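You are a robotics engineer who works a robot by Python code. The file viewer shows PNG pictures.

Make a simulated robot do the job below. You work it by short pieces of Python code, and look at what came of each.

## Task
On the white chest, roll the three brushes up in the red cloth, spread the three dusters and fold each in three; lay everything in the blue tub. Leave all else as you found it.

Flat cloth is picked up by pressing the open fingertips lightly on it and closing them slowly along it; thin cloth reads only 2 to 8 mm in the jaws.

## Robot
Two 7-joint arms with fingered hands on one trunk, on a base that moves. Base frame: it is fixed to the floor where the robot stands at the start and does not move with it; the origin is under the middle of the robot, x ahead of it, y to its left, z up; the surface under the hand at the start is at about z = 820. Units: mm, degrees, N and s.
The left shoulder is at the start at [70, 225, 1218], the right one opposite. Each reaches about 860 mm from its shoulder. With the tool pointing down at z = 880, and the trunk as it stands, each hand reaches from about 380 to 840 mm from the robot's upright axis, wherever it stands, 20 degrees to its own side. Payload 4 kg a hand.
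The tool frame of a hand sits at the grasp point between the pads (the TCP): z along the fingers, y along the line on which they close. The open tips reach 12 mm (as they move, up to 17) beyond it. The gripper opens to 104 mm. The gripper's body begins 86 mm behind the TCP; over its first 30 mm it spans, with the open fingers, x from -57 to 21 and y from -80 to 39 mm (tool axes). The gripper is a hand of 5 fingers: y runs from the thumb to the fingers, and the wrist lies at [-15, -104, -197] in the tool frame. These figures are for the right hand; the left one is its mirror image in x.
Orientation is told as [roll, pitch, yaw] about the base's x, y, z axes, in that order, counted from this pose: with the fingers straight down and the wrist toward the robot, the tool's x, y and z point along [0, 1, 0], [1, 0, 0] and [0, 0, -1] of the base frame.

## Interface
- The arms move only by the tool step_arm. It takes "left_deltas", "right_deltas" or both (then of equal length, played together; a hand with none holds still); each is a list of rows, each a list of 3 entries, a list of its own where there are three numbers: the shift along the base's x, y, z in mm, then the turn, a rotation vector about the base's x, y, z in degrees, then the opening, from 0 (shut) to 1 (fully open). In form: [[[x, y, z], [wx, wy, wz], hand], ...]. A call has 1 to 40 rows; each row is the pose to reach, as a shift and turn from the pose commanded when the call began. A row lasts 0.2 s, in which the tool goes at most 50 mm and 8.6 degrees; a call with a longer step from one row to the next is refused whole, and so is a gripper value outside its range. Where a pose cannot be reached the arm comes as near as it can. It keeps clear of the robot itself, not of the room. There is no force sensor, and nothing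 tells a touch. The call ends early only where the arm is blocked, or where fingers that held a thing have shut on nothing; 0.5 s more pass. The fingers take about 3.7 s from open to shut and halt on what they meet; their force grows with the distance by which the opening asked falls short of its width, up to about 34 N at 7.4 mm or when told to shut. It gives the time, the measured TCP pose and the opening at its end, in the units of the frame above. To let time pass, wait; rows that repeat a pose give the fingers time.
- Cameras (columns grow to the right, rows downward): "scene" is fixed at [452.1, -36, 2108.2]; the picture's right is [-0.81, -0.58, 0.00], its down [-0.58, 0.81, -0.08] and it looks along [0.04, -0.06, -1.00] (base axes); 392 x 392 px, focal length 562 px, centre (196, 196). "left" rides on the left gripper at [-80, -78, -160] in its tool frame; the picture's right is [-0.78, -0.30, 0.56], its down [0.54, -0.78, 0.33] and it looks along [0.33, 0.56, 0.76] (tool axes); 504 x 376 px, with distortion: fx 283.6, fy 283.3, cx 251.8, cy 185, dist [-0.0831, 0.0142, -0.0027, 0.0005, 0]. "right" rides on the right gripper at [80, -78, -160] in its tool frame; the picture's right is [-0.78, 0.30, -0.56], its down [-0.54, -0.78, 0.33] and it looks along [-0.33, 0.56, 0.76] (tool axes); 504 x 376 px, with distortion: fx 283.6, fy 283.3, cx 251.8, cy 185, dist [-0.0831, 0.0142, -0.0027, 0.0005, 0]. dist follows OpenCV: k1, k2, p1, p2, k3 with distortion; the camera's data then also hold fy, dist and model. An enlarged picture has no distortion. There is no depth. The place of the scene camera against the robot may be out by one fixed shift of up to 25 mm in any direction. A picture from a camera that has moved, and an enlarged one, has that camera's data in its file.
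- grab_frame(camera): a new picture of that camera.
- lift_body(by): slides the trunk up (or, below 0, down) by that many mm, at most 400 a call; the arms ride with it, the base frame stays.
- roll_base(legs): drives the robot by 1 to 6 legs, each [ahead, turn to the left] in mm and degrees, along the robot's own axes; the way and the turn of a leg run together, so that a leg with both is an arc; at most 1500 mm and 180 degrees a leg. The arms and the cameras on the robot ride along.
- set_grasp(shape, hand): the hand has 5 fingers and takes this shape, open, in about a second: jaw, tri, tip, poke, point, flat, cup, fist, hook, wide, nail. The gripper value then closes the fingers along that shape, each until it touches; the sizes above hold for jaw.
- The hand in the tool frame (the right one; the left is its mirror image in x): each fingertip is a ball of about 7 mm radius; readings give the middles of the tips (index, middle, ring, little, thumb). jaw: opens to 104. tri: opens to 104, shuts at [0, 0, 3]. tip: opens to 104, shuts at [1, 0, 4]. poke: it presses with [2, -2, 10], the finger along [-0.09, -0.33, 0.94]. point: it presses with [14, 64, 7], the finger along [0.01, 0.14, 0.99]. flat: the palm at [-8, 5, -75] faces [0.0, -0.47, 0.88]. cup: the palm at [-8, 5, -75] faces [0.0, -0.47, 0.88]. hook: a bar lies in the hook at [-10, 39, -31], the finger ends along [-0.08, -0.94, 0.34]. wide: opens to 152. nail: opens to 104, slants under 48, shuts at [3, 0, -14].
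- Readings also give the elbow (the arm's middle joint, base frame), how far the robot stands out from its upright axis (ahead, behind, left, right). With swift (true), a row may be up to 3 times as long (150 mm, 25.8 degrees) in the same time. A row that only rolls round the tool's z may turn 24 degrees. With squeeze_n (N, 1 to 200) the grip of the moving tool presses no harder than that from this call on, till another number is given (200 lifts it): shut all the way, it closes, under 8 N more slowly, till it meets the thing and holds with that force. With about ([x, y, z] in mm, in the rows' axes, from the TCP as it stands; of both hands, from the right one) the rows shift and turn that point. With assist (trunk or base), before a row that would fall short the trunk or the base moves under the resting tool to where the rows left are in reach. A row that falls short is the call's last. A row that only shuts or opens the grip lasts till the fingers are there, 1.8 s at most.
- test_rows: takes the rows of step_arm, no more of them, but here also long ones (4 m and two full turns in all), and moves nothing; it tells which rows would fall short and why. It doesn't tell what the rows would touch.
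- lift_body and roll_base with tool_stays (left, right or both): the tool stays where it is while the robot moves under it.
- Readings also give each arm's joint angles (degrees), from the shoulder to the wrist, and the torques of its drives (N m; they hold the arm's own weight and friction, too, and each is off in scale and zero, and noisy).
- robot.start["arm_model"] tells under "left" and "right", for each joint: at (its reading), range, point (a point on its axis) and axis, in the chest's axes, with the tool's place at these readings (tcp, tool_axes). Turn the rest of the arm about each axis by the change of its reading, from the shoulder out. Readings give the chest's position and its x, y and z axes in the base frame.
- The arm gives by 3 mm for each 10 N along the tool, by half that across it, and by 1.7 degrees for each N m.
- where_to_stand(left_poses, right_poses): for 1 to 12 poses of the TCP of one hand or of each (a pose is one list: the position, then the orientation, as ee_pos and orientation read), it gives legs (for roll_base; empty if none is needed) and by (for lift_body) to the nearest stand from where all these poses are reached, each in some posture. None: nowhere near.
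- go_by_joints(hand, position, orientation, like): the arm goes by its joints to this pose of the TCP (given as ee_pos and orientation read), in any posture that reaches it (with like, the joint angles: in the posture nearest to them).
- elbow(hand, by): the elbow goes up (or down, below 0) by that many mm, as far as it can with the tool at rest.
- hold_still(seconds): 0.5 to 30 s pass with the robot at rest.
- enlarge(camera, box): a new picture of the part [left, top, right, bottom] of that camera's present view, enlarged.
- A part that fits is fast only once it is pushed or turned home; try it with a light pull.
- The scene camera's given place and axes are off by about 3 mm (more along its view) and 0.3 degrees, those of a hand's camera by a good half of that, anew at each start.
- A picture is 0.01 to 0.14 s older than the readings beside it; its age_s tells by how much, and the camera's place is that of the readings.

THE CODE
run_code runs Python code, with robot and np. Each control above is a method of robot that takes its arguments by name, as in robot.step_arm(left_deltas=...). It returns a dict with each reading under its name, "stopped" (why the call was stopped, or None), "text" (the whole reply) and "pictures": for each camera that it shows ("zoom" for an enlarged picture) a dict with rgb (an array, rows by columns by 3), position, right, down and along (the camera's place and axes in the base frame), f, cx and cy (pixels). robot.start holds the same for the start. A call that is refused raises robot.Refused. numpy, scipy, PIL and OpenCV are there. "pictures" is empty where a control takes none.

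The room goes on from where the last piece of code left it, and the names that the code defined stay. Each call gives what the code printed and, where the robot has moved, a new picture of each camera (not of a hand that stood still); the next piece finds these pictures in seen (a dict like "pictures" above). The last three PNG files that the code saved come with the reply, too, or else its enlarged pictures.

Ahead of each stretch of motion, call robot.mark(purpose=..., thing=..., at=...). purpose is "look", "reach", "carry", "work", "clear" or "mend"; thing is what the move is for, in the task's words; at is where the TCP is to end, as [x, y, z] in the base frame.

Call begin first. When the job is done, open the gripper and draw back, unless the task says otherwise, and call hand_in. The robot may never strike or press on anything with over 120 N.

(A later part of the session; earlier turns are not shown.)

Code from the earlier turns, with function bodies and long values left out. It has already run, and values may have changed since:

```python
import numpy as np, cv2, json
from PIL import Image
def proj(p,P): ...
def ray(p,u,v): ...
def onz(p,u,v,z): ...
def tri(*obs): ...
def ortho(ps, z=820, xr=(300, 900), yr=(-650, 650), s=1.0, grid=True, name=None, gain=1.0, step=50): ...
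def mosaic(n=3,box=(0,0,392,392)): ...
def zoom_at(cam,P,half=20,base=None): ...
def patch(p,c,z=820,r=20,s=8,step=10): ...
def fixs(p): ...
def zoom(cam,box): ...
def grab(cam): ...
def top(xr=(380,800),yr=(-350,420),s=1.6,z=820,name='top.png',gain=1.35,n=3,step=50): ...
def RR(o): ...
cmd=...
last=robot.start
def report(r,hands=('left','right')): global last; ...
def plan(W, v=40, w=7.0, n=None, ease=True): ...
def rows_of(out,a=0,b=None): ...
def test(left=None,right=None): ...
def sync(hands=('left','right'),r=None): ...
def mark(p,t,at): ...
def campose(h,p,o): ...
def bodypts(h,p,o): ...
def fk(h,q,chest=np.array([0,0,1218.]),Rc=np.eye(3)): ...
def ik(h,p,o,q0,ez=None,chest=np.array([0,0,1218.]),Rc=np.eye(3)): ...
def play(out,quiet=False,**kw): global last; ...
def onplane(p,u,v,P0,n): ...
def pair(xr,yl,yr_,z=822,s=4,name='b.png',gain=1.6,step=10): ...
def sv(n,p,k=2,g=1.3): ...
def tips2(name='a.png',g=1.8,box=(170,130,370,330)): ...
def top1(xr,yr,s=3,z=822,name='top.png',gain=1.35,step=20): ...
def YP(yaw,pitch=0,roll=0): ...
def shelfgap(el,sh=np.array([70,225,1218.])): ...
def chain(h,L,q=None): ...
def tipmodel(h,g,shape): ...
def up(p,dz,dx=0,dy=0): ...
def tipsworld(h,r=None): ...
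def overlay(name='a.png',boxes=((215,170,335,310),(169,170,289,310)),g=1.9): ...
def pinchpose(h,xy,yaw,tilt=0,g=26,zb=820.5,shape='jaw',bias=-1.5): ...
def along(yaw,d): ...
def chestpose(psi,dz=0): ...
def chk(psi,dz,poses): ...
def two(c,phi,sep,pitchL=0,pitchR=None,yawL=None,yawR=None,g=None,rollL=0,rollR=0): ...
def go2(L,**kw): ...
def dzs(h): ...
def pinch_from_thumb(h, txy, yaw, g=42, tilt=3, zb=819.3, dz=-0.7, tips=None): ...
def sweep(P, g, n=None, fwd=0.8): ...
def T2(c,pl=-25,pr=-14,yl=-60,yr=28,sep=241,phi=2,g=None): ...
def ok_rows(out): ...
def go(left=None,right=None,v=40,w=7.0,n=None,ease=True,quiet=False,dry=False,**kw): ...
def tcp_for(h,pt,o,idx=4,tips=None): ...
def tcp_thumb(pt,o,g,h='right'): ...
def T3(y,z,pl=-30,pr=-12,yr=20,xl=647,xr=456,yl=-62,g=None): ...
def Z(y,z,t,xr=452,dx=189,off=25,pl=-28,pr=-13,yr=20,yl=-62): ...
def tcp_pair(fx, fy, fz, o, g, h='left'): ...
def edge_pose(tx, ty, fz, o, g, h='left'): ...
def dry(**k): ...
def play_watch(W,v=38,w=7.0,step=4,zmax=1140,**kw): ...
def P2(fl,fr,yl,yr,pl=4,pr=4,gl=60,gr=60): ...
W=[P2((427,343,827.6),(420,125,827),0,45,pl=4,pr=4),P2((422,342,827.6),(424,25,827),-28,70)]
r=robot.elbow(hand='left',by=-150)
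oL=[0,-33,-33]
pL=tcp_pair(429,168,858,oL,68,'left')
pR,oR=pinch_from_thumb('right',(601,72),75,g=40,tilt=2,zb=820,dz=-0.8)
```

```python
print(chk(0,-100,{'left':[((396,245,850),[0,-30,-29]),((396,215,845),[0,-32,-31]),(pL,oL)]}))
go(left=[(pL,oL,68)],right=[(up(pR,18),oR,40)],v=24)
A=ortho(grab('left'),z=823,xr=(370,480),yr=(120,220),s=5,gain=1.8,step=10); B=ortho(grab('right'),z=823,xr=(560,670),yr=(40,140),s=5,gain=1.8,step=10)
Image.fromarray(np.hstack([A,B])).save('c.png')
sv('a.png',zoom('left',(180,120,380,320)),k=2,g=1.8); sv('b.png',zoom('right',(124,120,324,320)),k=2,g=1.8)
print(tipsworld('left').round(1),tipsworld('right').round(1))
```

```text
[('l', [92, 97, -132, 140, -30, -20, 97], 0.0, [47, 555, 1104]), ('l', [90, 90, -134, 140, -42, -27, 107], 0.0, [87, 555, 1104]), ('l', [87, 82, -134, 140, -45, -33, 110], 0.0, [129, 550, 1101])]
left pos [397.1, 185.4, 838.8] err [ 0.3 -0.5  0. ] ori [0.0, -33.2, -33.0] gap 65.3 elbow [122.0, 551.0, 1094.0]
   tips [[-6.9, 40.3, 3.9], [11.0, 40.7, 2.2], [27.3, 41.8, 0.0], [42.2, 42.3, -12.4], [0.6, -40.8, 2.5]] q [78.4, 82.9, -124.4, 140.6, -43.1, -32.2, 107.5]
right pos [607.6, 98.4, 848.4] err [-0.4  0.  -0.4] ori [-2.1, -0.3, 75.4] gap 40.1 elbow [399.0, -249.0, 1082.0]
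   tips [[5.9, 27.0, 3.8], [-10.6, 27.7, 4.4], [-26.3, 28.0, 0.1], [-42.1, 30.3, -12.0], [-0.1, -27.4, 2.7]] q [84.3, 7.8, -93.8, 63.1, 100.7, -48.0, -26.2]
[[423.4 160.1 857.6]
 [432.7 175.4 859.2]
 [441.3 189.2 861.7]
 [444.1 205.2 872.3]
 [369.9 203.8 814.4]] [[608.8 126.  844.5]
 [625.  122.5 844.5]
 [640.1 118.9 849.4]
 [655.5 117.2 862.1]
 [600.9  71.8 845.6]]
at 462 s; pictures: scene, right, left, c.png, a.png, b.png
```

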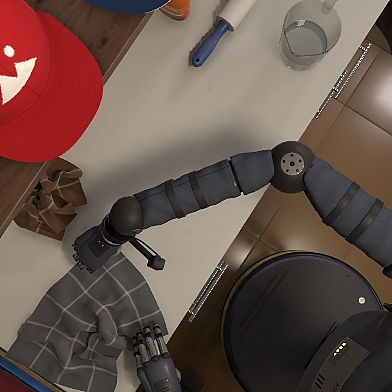

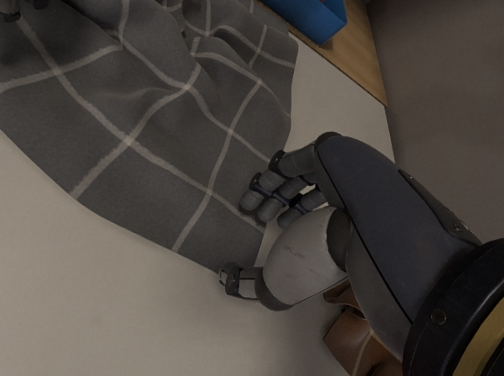

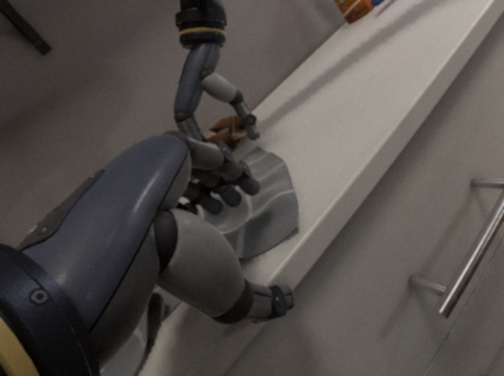

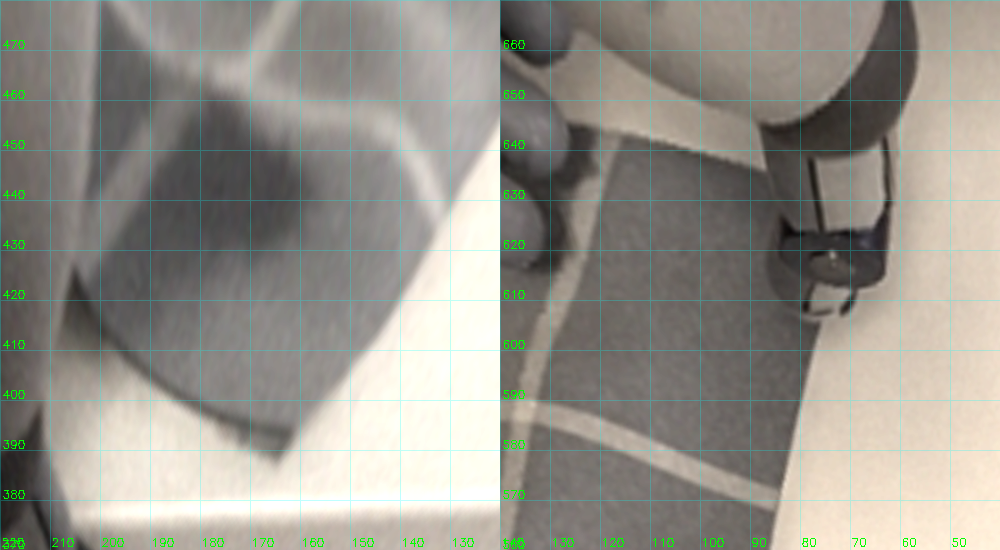

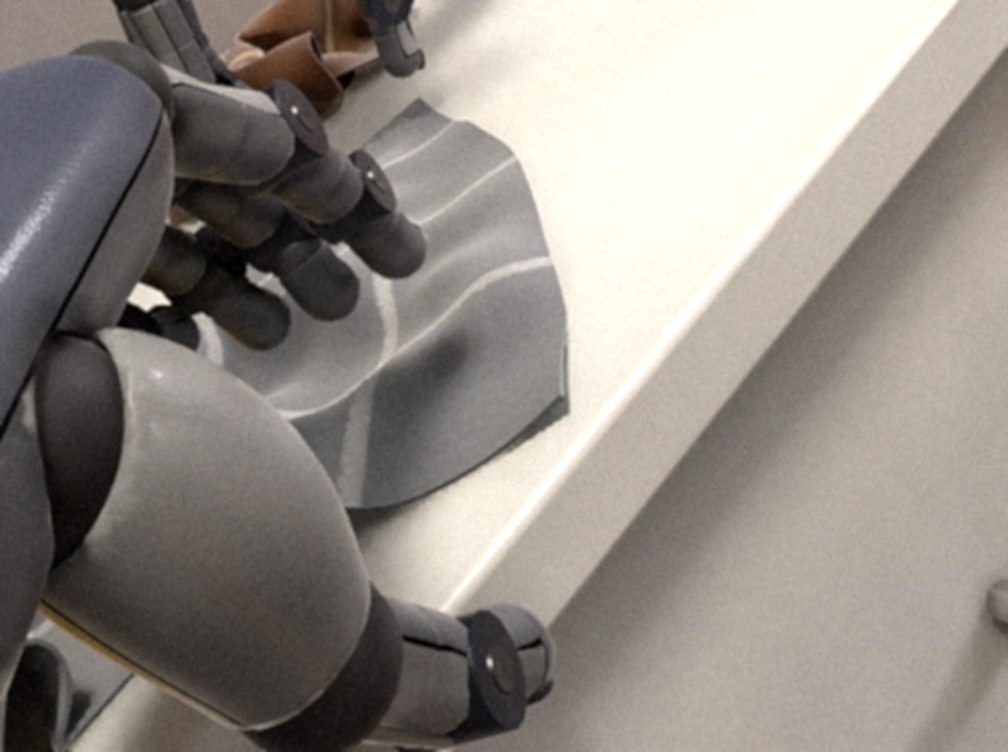

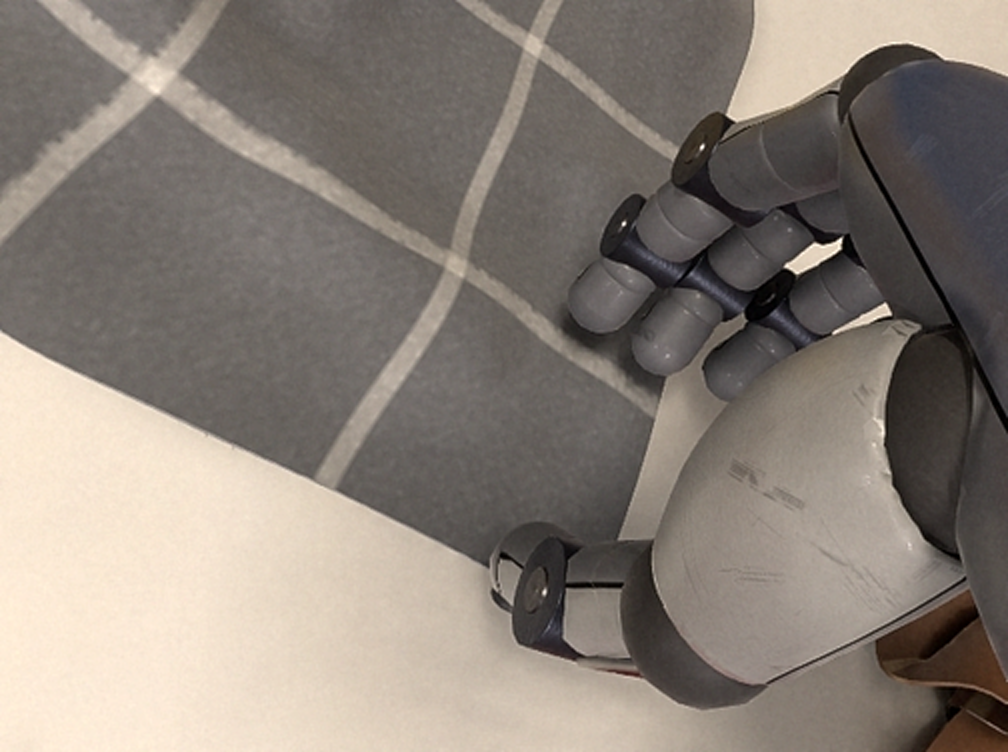

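```python
oL=[0,-33,-33]
pL2=edge_pose(367,203,827.6,oL,66)
mark('reach','short side of the grey duster',pL2)
go(left=[(pL2,oL,None)],right=[(pR,oR,None)],v=11,quiet=True)
print(np.array(last['left_ee_pos'])-cmd['left']['p'],np.array(last['right_ee_pos'])-cmd['right']['p'])
print(tipsworld('left').round(1),tipsworld('right').round(1))
sv('a.png',zoom('left',(180,120,380,320)),k=2,g=1.8); sv('b.png',zoom('right',(124,120,324,320)),k=2,g=1.8)
```

```text
[-0.06677972 -0.22262773  0.1781379 ] [-0.76220796 -0.1743536   1.79820496]
[[420.2 159.3 828.5]
 [429.5 175.2 829.6]
 [438.2 189.1 832. ]
 [441.  205.  842.6]
 [366.9 203.5 784.6]] [[608.5 125.8 828.8]
 [624.6 122.3 828.8]
 [639.7 118.6 833.7]
 [655.1 116.9 846.3]
 [600.4  71.7 829.7]]
at 463 s; pictures: scene, right, left, a.png, b.png
```

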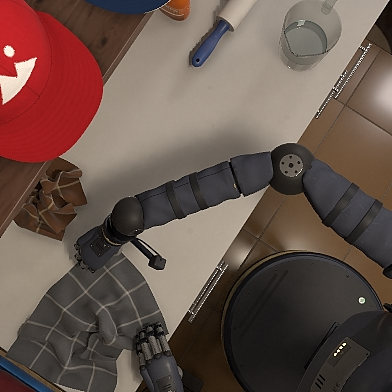

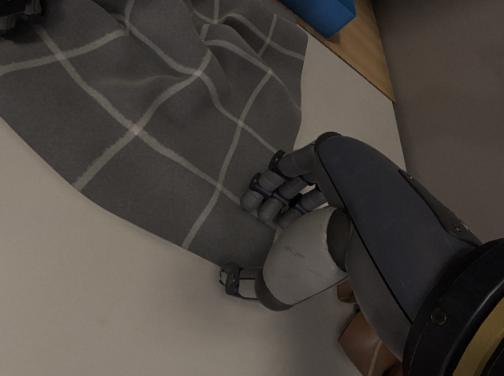

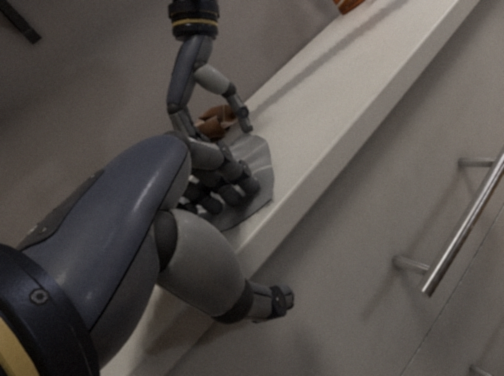

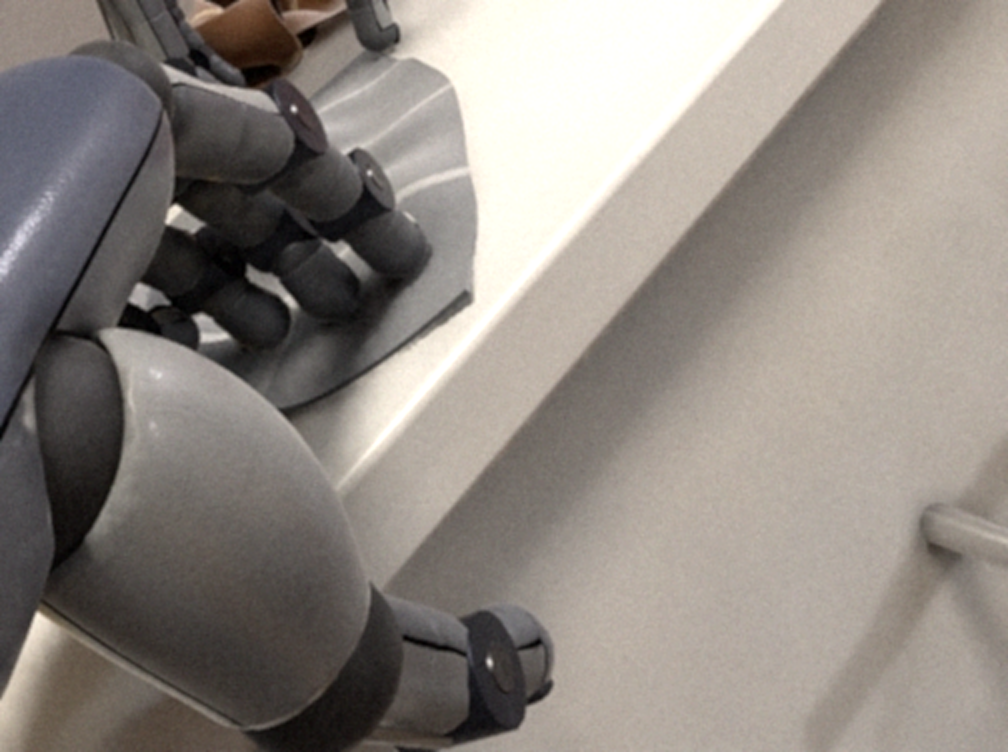

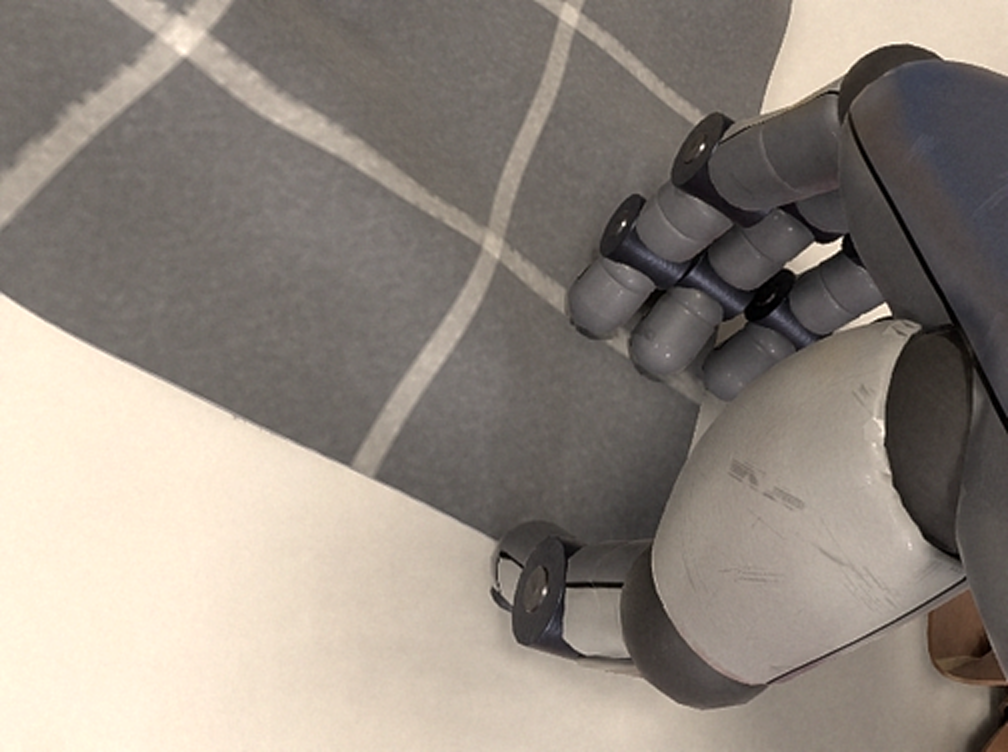

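```python
def seq(f,n): return [f((i+1)/n) for i in range(n)]
def Lclose(u):
    g=66+(14-66)*u; return (edge_pose(367,203+(178-203)*u,827,oL,g),oL,g)
def Rclose(u):
    g=40+(12-40)*u; return (pR-along(75,(40-g)/2*0.8),oR,g)
go(left=seq(Lclose,4),right=seq(Rclose,4),n=12,ease=False,squeeze_n=26,quiet=True)
print(tipsworld('left').round(1),tipsworld('right').round(1))
sv('a.png',zoom('left',(180,150,380,350)),k=2,g=1.8); sv('b.png',zoom('right',(150,150,330,330)),k=2,g=1.8)
```

```text
[[380.9 161.9 828. ]
 [391.6 174.5 829.2]
 [398.7 190.1 831.2]
 [402.7 204.  840.9]
 [374.5 171.1 827.5]] [[601.3 101.3 829. ]
 [617.9  97.6 829.5]
 [631.9  90.1 833.2]
 [648.1  87.9 846.5]
 [602.   87.2 833.3]]
at 467 s; pictures: scene, right, left, a.png, b.png
```

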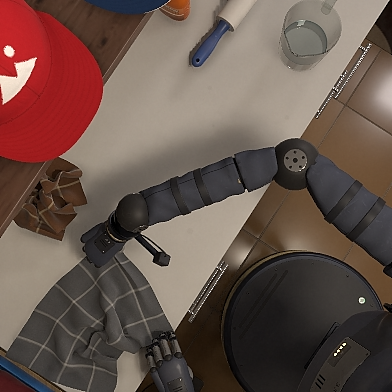

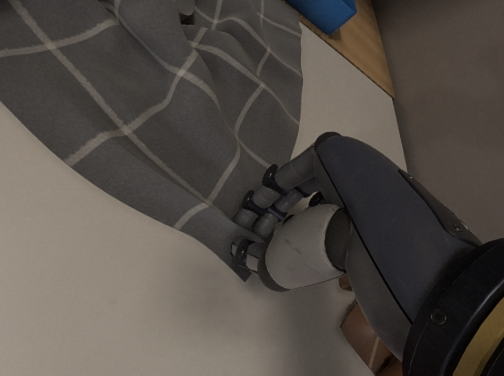

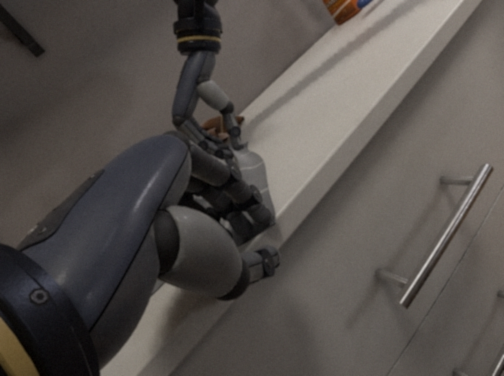

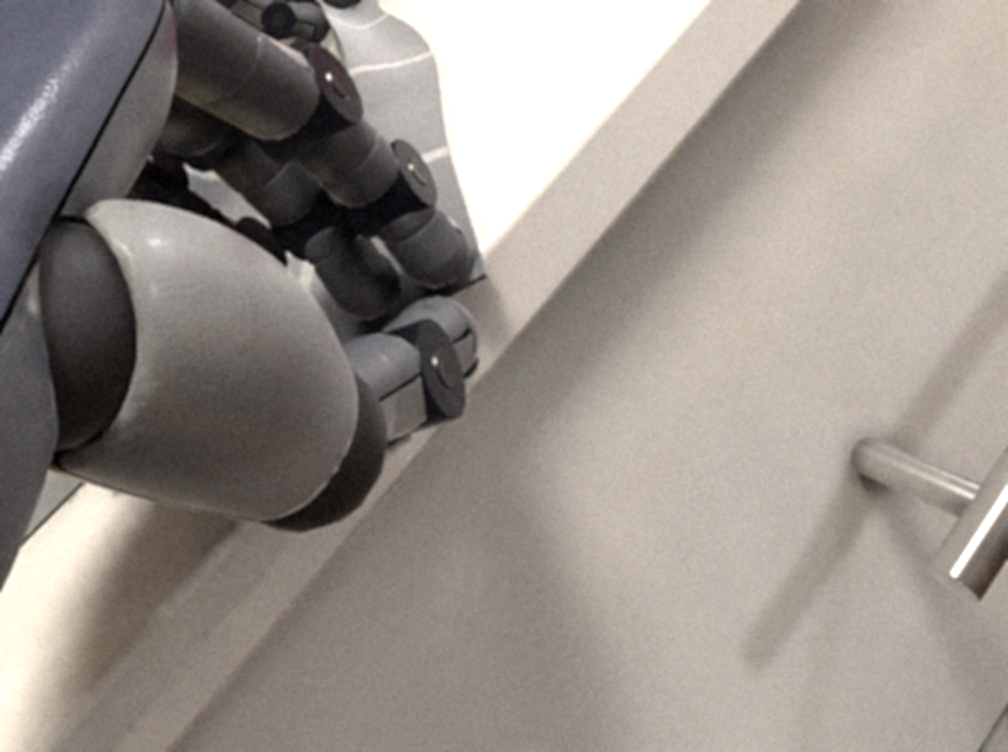

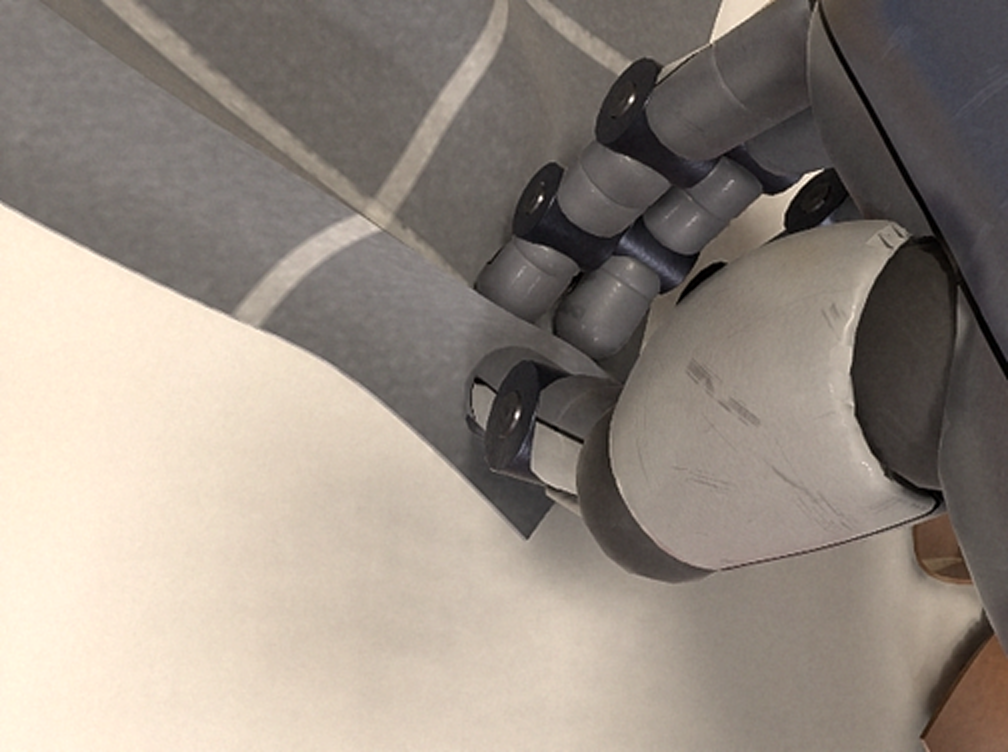

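```python
print(last['right_finger_gap'],last['left_finger_gap'])
pr1=pR-along(75,14)
go(right=[(up(pr1,1),oR,0)],n=3,ease=False,squeeze_n=14)
mark('mend','near right corner of the grey duster',pL2)
go(right=[(up(pr1,14,-4,0),oR,0),(up(pr1,28,-28,4),oR,0)],left=[(edge_pose(366,185,836,oL,34),oL,34),(edge_pose(366,199,842,oL,62),oL,62)],v=12)
sv('a.png',zoom('left',(180,120,380,320)),k=2,g=1.8); sv('b.png',zoom('right',(150,150,330,330)),k=2,g=1.8)
```

```text
11.5 16.2
right pos [603.9, 84.8, 832.3] err [-0.4 -0.1  0.5] ori [-2.1, -0.3, 75.3] gap 7.0 elbow [396.0, -262.0, 1073.0]
   tips [[6.2, 8.4, 3.0], [-11.0, 10.0, 3.4], [-26.0, 6.3, 0.6], [-42.7, 8.2, -11.5], [0.2, -5.0, 0.8]] q [82.6, 10.1, -93.9, 65.3, 99.3, -46.9, -26.4]
left pos [391.0, 182.3, 824.7] err [-0.7 -0.   0.3] ori [-0.1, -33.1, -32.9] gap 61.0 elbow [129.0, 549.0, 1087.0]
   tips [[-5.8, 37.8, 4.1], [11.5, 38.0, 3.4], [27.7, 39.0, -0.1], [42.0, 41.0, -12.1], [0.3, -39.2, 3.0]] q [73.7, 81.2, -123.3, 139.7, -47.4, -34.5, 109.7]
right pos [575.9, 88.7, 859.0] err [-0.4 -0.2  0.2] ori [-2.1, -0.3, 75.3] gap 6.1 elbow [396.0, -279.0, 1096.0]
   tips [[6.2, 8.4, 3.0], [-11.0, 10.0, 3.4], [-27.1, 5.3, -0.5], [-42.7, 8.2, -11.5], [1.0, -4.7, 0.7]] q [86.7, 13.0, -95.9, 75.0, 97.1, -46.1, -17.5]
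at 473 s; pictures: scene, right, left, a.png, b.png
```

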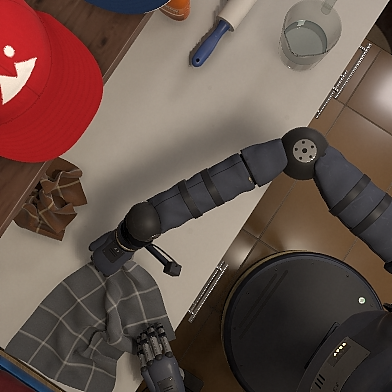

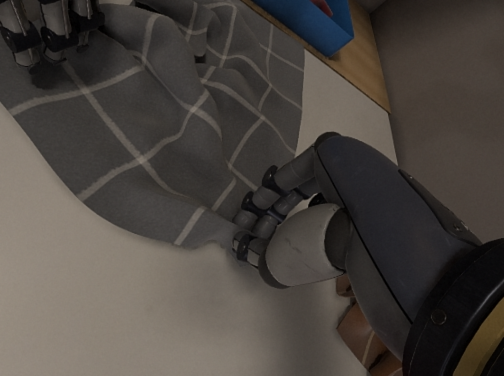

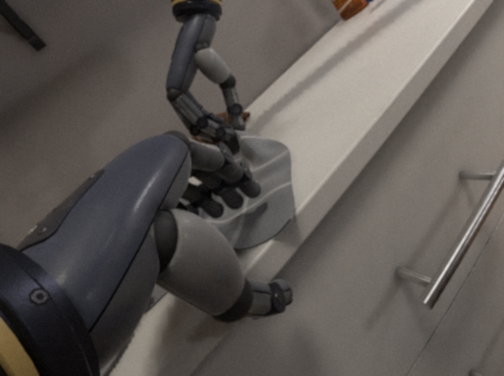

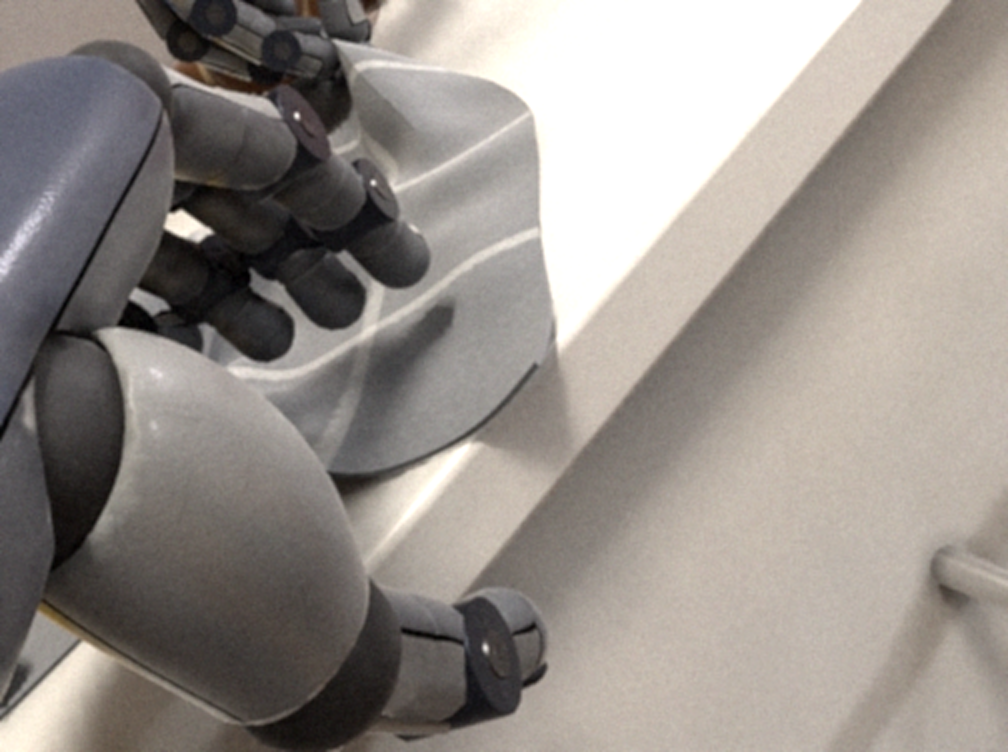

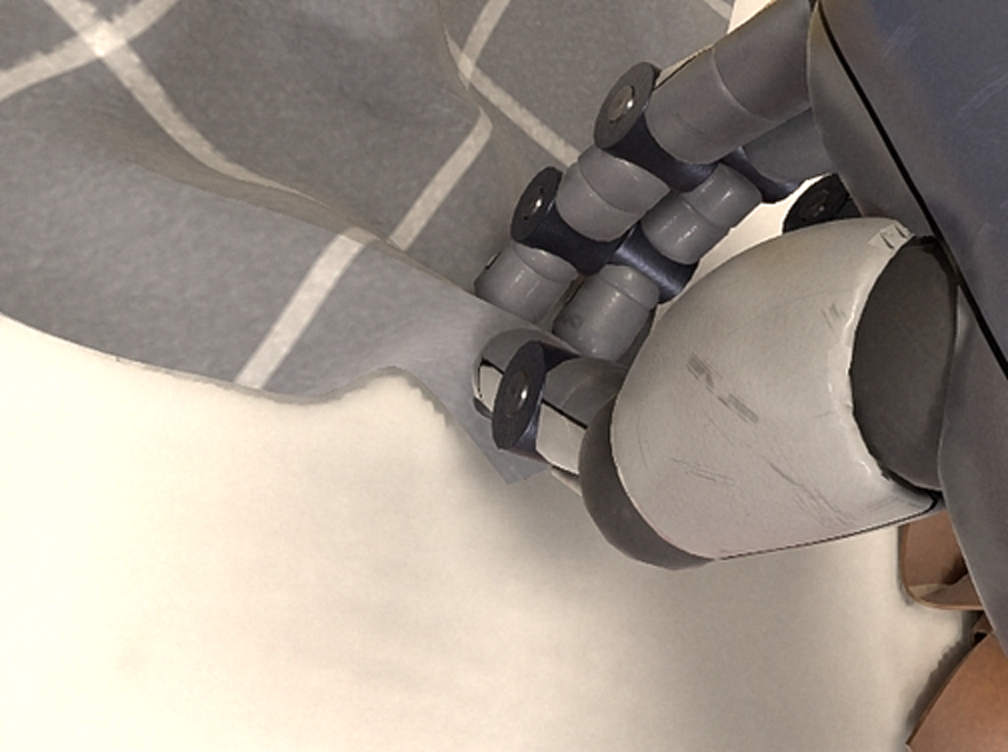

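```python
g=zoom('left',(180,120,380,320))
for nm,(u,v) in dict(c=(537,366),e1=(480,432),e2=(400,468),e3=(335,475),s1=(553,335),s2=(540,235),ed1=(555,345),ed2=(470,445)).items():
    print(nm,onz(g,u/2,v/2,823).round(),onz(g,u/2,v/2,827).round())
top1((350,480),(100,240),s=5,z=823,name='c.png',step=10,gain=1.7)
print(tipsworld('left').round())
```

```text
c [378. 160. 823.] [371. 162. 827.]
e1 [378. 176. 823.] [371. 177. 827.]
e2 [390. 190. 823.] [383. 190. 827.]
e3 [408. 199. 823.] [400. 199. 827.]
s1 [381. 154. 823.] [374. 156. 827.]
s2 [414. 132. 823.] [406. 135. 827.]
ed1 [378. 155. 823.] [372. 157. 827.]
ed2 [377. 179. 823.] [370. 180. 827.]
[[416. 159. 842.]
 [426. 174. 843.]
 [433. 188. 846.]
 [437. 202. 857.]
 [365. 199. 801.]]
at 477 s; pictures: c.png
```

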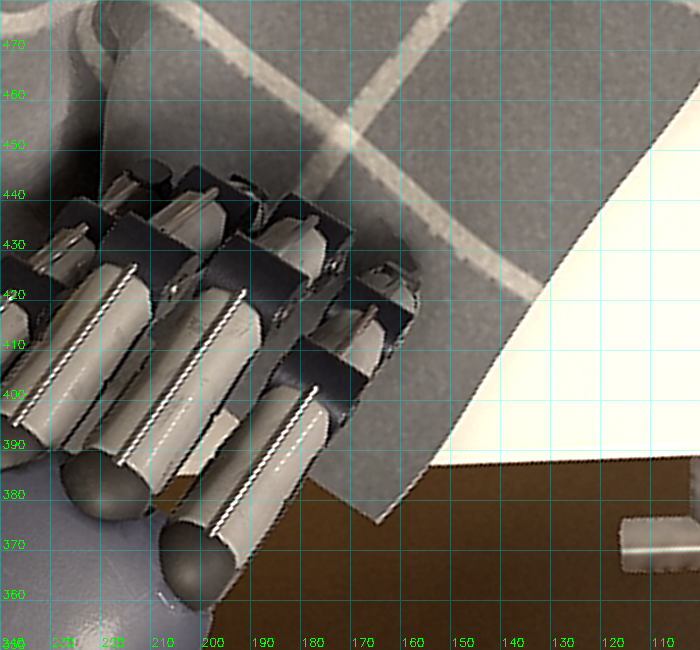

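```python
def fpose(f,o,g,h): return (tcp_pair(*f,o,g,h),o,g)
mark('reach','near right corner of the grey duster',tcp_pair(381,168,829,oL,3))
go(left=[fpose((408,167,836),oL,48,'left'),fpose((408,167,826.8),oL,46,'left')],v=8,quiet=True)
print(np.array(last['left_ee_pos'])-cmd['left']['p'],tipsworld('left').round(1))
pr2=cmd['right']['p']
go(left=[fpose((386,167,826.8),oL,34,'left')],right=[(up(pr2,0,-20,2),None,0)],n=5,ease=False,quiet=True)
sv('a.png',zoom('left',(180,150,380,350)),k=2,g=1.8); print(tipsworld('left').round(1))
```

```text
[-0.74492863 -0.90040081  1.23174755] [[403.1 159.2 828.2]
 [410.9 173.3 828.4]
 [419.6 188.8 831.9]
 [423.  203.2 843.2]
 [363.5 191.8 796.1]]
[[380.8 159.3 827.7]
 [391.4 173.4 828.7]
 [397.  189.8 830.9]
 [400.5 204.1 841.6]
 [351.5 185.6 803.4]]
at 483 s; pictures: scene, right, left, a.png
```

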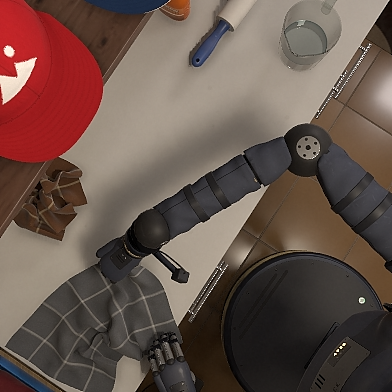

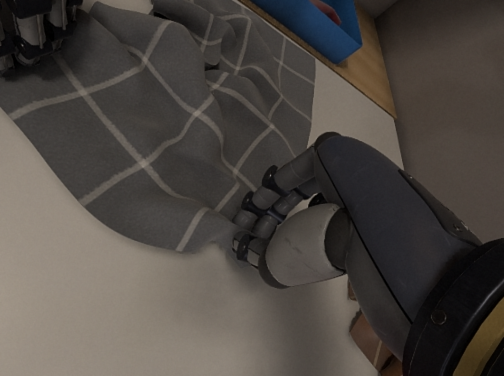

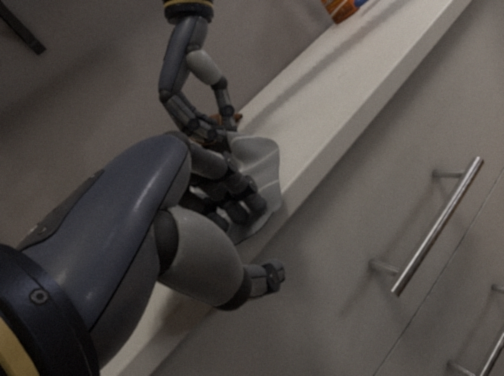

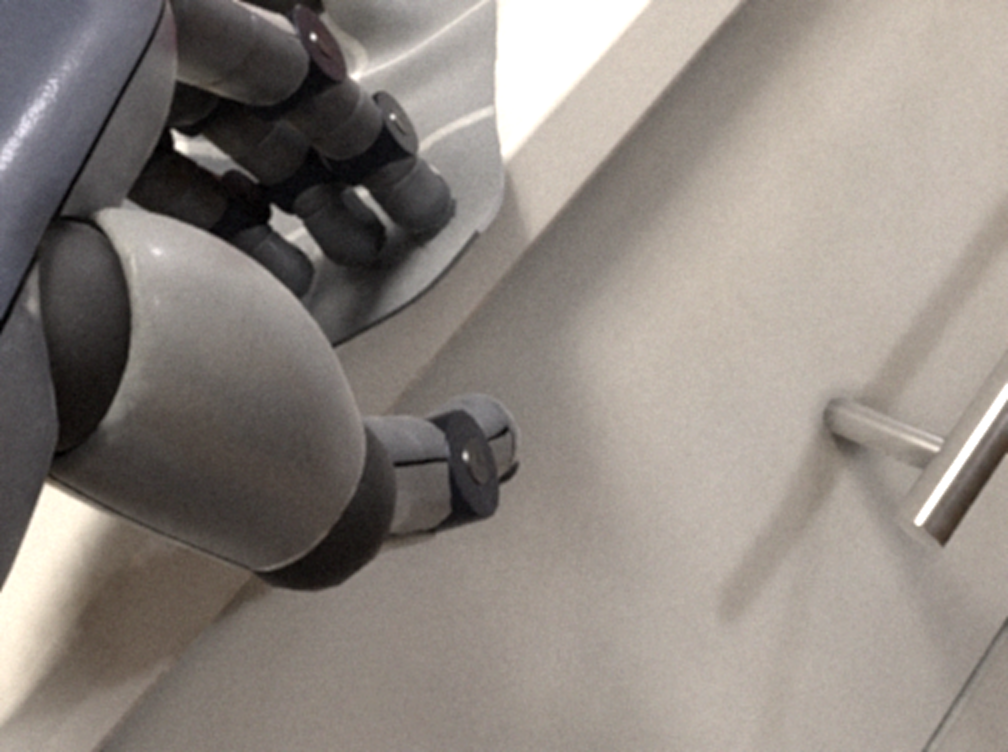

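```python
def fseq(a,b,h,n=4):
    (f0,o0,g0),(f1,o1,g1)=a,b; out=[]
    for i in range(1,n+1):
        u=i/n; out.append(fpose(np.array(f0)*(1-u)+np.array(f1)*u,list(np.array(o0)*(1-u)+np.array(o1)*u),g0*(1-u)+g1*u,h))
    return out
o6=[0,-52,-33]
W=fseq(((386,167,826.8),oL,34),((383,167,827),o6,28),'left')+fseq(((383,167,827),o6,28),((381,167,829.5),o6,4),'left')
W[-1]=(W[-1][0],W[-1][1],0)
go(left=W,n=11,ease=False,squeeze_n=14)
sv('a.png',zoom('left',(180,150,380,350)),k=2,g=1.8); print(tipsworld('left').round(1))
```

```text
left pos [371.7, 169.2, 825.1] err [-0.6 -0.5  0.5] ori [-0.3, -51.8, -32.7] gap 8.1 elbow [140.0, 542.0, 1053.0]
   tips [[-5.5, 8.8, 2.9], [11.4, 10.1, 3.7], [29.0, 5.7, 0.1], [41.8, 8.8, -11.9], [-1.1, -4.8, 1.5]] q [54.9, 76.3, -120.7, 133.3, -86.7, -54.4, 132.6]
[[375.2 160.4 830.2]
 [385.6 173.8 830.7]
 [390.5 191.6 829.4]
 [391.2 206.4 839.2]
 [369.6 169.2 820.4]]
at 486 s; pictures: scene, left, a.png
```

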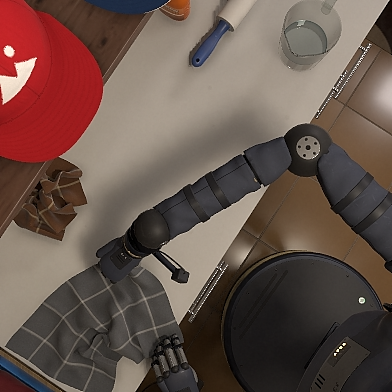

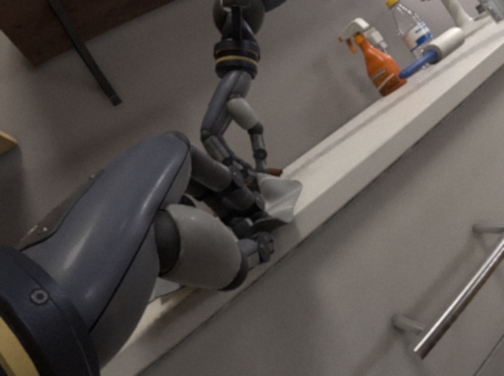

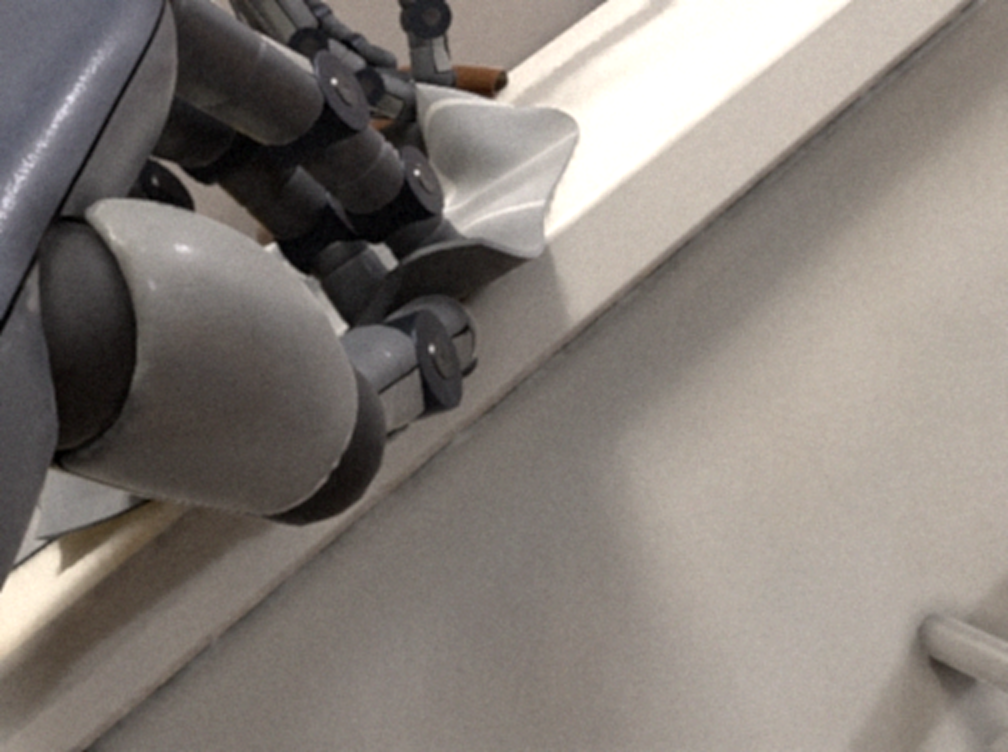

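```python
def M(y,z,t,xl=448,dx=203,off=25,pl=-15,pr=-12,yl=-25,yr=72):
    t=np.array(t,float); t/=np.linalg.norm(t)
    return ((xl,y,z),[0,pl,yl],None),((xl+dx,y+off*t[0],z+off*t[1]),[0,pr,yr],None)
first=(((378,166,850),[0,-45,-33],None),((570,85,875),[0,-3,75],None))
S1=[first,M(70,960,(1,-1),xl=440,pl=-22,yl=-30),M(10,1090,(.4,-1))]
S2=[M(-90,975,(1,-1)),M(-200,838,(1,0),pl=-25)]
S3=[M(-110,935,(1,-1)),M(20,1046,(0,-1)),M(95,1016,(-.3,-1)),M(145,968,(-.4,-1)),M(205,900,(-1,-1),yl=-30),M(170,925,(0,-1),yl=-30),M(70,845,(1,0))]
for S in (S1,S1+S2,S1+S2+S3): print(dry(left=[a for a,b in S],right=[b for a,b in S],v=25))
print([ (r[1],r[3]) for r in chk(0,-100,{'left':[(a[0],a[1]) for a,b in S1+S2+S3]})])
```

```text
(15, 'left hand would fall short: row 3, 4, 5, 6, 7, 8, 9, 10, 11, 12, 13, 14, 15 (row 3: joint 4 at its end (1 is at the shoulder); short by 12.0 mm and 2.')
(28, 'left hand would fall short: row 3, 4, 5, 6, 7, 8, 9, 10, 11, 12, 13, 14, 15, 16, 17, 18, 19, 20, 21, 22, 23, 24 (row 3: joint 4 at its end (1 is at th')
(56, 'left hand would fall short: row 3, 4, 5, 6, 7, 8, 9, 10, 11, 12, 13, 14, 15, 16, 17 (row 3: joint 4 at its end (1 is at the shoulder); short by 42.0 m')
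[([61, 81, -118, 140, -71, -44, 123], [126, 548, 1076]), ([110, 50, -115, 144, 27, -57, 89], [284, 467, 1187]), ([126, 35, -98, 129, 70, -66, 80], [299, 397, 1283]), ([111, 13, -104, 123, 48, -71, 99], [375, 278, 1233]), ([92, -11, -118, 103, 20, -78, 115], [391, 146, 1117]), ([106, 8, -107, 120, 42, -72, 102], [388, 251, 1203]), ([119, 36, -99, 133, 61, -67, 83], [313, 406, 1251]), ([117, 53, -104, 140, 56, -61, 75], [263, 477, 1211]), ([111, 65, -110, 142, 47, -55, 69], [219, 515, 1169]), ([104, 78, -119, 138, 41, -37, 53], [153, 545, 1130]), ([106, 72, -115, 140, 42, -44, 60], [188, 533, 1144]), ([84, 46, -110, 135, 16, -64, 87], [312, 448, 1088])]
at 492 s; pictures: scene
```

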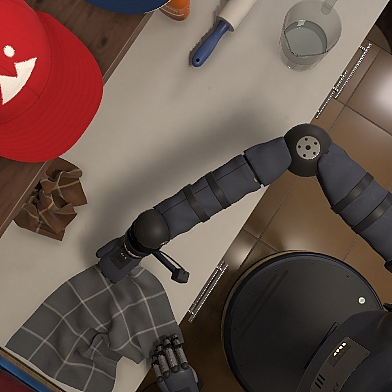

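```python
mark('work','spread the grey duster',(450,0,1080))
go(left=[((378,166,842),[0,-48,-33],None)],right=[((562,88,868),[0,-3,75],None)],v=12,quiet=True)
r=robot.elbow(hand='left',by=-170); report(r,['left'])
S1=[(((440,90,862),[0,-32,-32],None),((625,50,875),[0,-8,74],None)),M(20,935,(1,-.7),xl=452,dx=200,pl=-18,yl=-28),M(-10,1085,(.4,-1),xl=452,dx=200)]
S2=[M(-110,970,(1,-1)),M(-225,838,(1,0),pl=-25)]
S3=[M(-135,935,(1,-1)),M(-5,1046,(0,-1)),M(70,1016,(-.3,-1)),M(120,968,(-.4,-1)),M(180,900,(-1,-1),yl=-30),M(145,925,(0,-1),yl=-30),M(45,845,(1,0))]
for S in (S1,S1+S2,S1+S2+S3): print(dry(left=[a for a,b in S],right=[b for a,b in S],v=25))
print([ (r[1],r[3]) for r in chk(0,-100,{'left':[(a[0],a[1]) for a,b in S1+S2+S3]})])
```

```text
left pos [377.4, 165.8, 842.1] err [-0.6 -0.2  0.1] ori [0.3, -48.2, -33.1] gap 3.8 elbow [-33.0, 490.0, 948.0]
   tips [[-6.4, 8.5, 4.1], [11.0, 9.3, 4.3], [28.0, 4.2, -0.5], [42.1, 5.0, -12.9], [-1.4, -5.0, 2.2]] q [-36.7, 54.0, -8.8, 137.8, -68.2, -8.7, 102.5]
(16, 'every row is in reach')
(29, 'every row is in reach')
(57, 'every row is in reach')
[([19, 53, -48, 140, 3, -47, 50], [149, 480, 924]), ([46, 28, -53, 136, 24, -90, 46], [294, 369, 922]), ([71, 12, -44, 127, 42, -114, 51], [384, 277, 1028]), ([62, 4, -65, 120, 22, -102, 58], [366, 229, 972]), ([52, -6, -86, 98, -6, -82, 72], [328, 168, 920]), ([61, 2, -70, 116, 18, -98, 61], [361, 218, 962]), ([68, 16, -48, 131, 40, -109, 54], [372, 304, 1009]), ([58, 31, -41, 138, 44, -102, 48], [324, 385, 979]), ([45, 44, -36, 142, 43, -89, 43], [254, 447, 957]), ([26, 64, -32, 139, 46, -60, 33], [153, 517, 987]), ([35, 55, -35, 140, 45, -72, 36], [197, 489, 965]), ([31, 33, -53, 134, 13, -80, 43], [226, 390, 878])]
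at 499 s; pictures: scene, right, left
```

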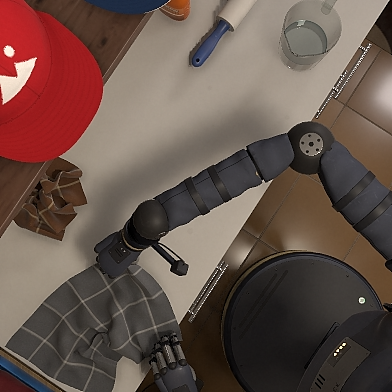

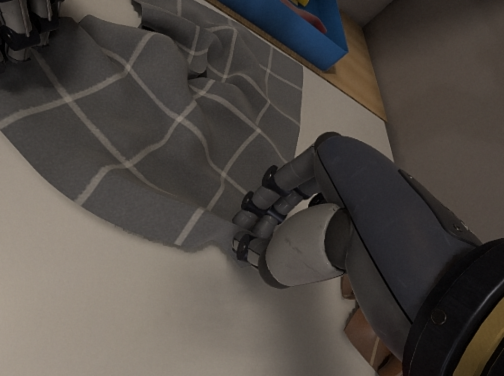

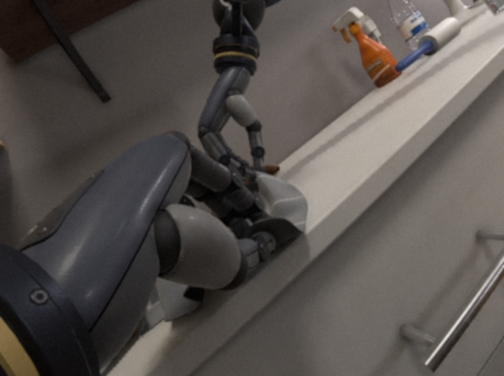

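```python
go2(S1[:2],v=24)
top((380,760),(-60,420),s=1.8,z=826,name='c.png',step=20,gain=1.7,n=2);
sv('a.png',grab('left'),k=2,g=1.8); sv('b.png',grab('right'),k=2,g=1.8)
```

```text
left pos [451.2, 19.4, 935.4] err [-0.8 -0.6  0.4] ori [0.0, -18.0, -28.0] gap 3.6 elbow [300.0, 376.0, 935.0]
   tips [[-6.4, 8.5, 4.1], [11.0, 9.3, 4.3], [27.3, 3.1, -0.5], [42.1, 5.0, -12.9], [-1.4, -5.0, 2.2]] q [49.6, 29.9, -55.7, 136.5, 25.0, -88.7, 49.4]
right pos [651.8, 39.7, 920.3] err [-0.2 -0.8 -0.4] ori [-0.1, -11.9, 72.2] gap 6.1 elbow [389.0, -307.0, 1086.0]
   tips [[5.9, 9.1, 4.2], [-11.0, 10.0, 3.4], [-27.1, 5.3, -0.5], [-42.7, 8.2, -11.5], [1.0, -4.7, 0.7]] q [84.0, 18.0, -83.4, 63.5, 109.5, -49.2, -36.7]
at 510 s; pictures: scene, right, left, c.png, a.png, b.png
```

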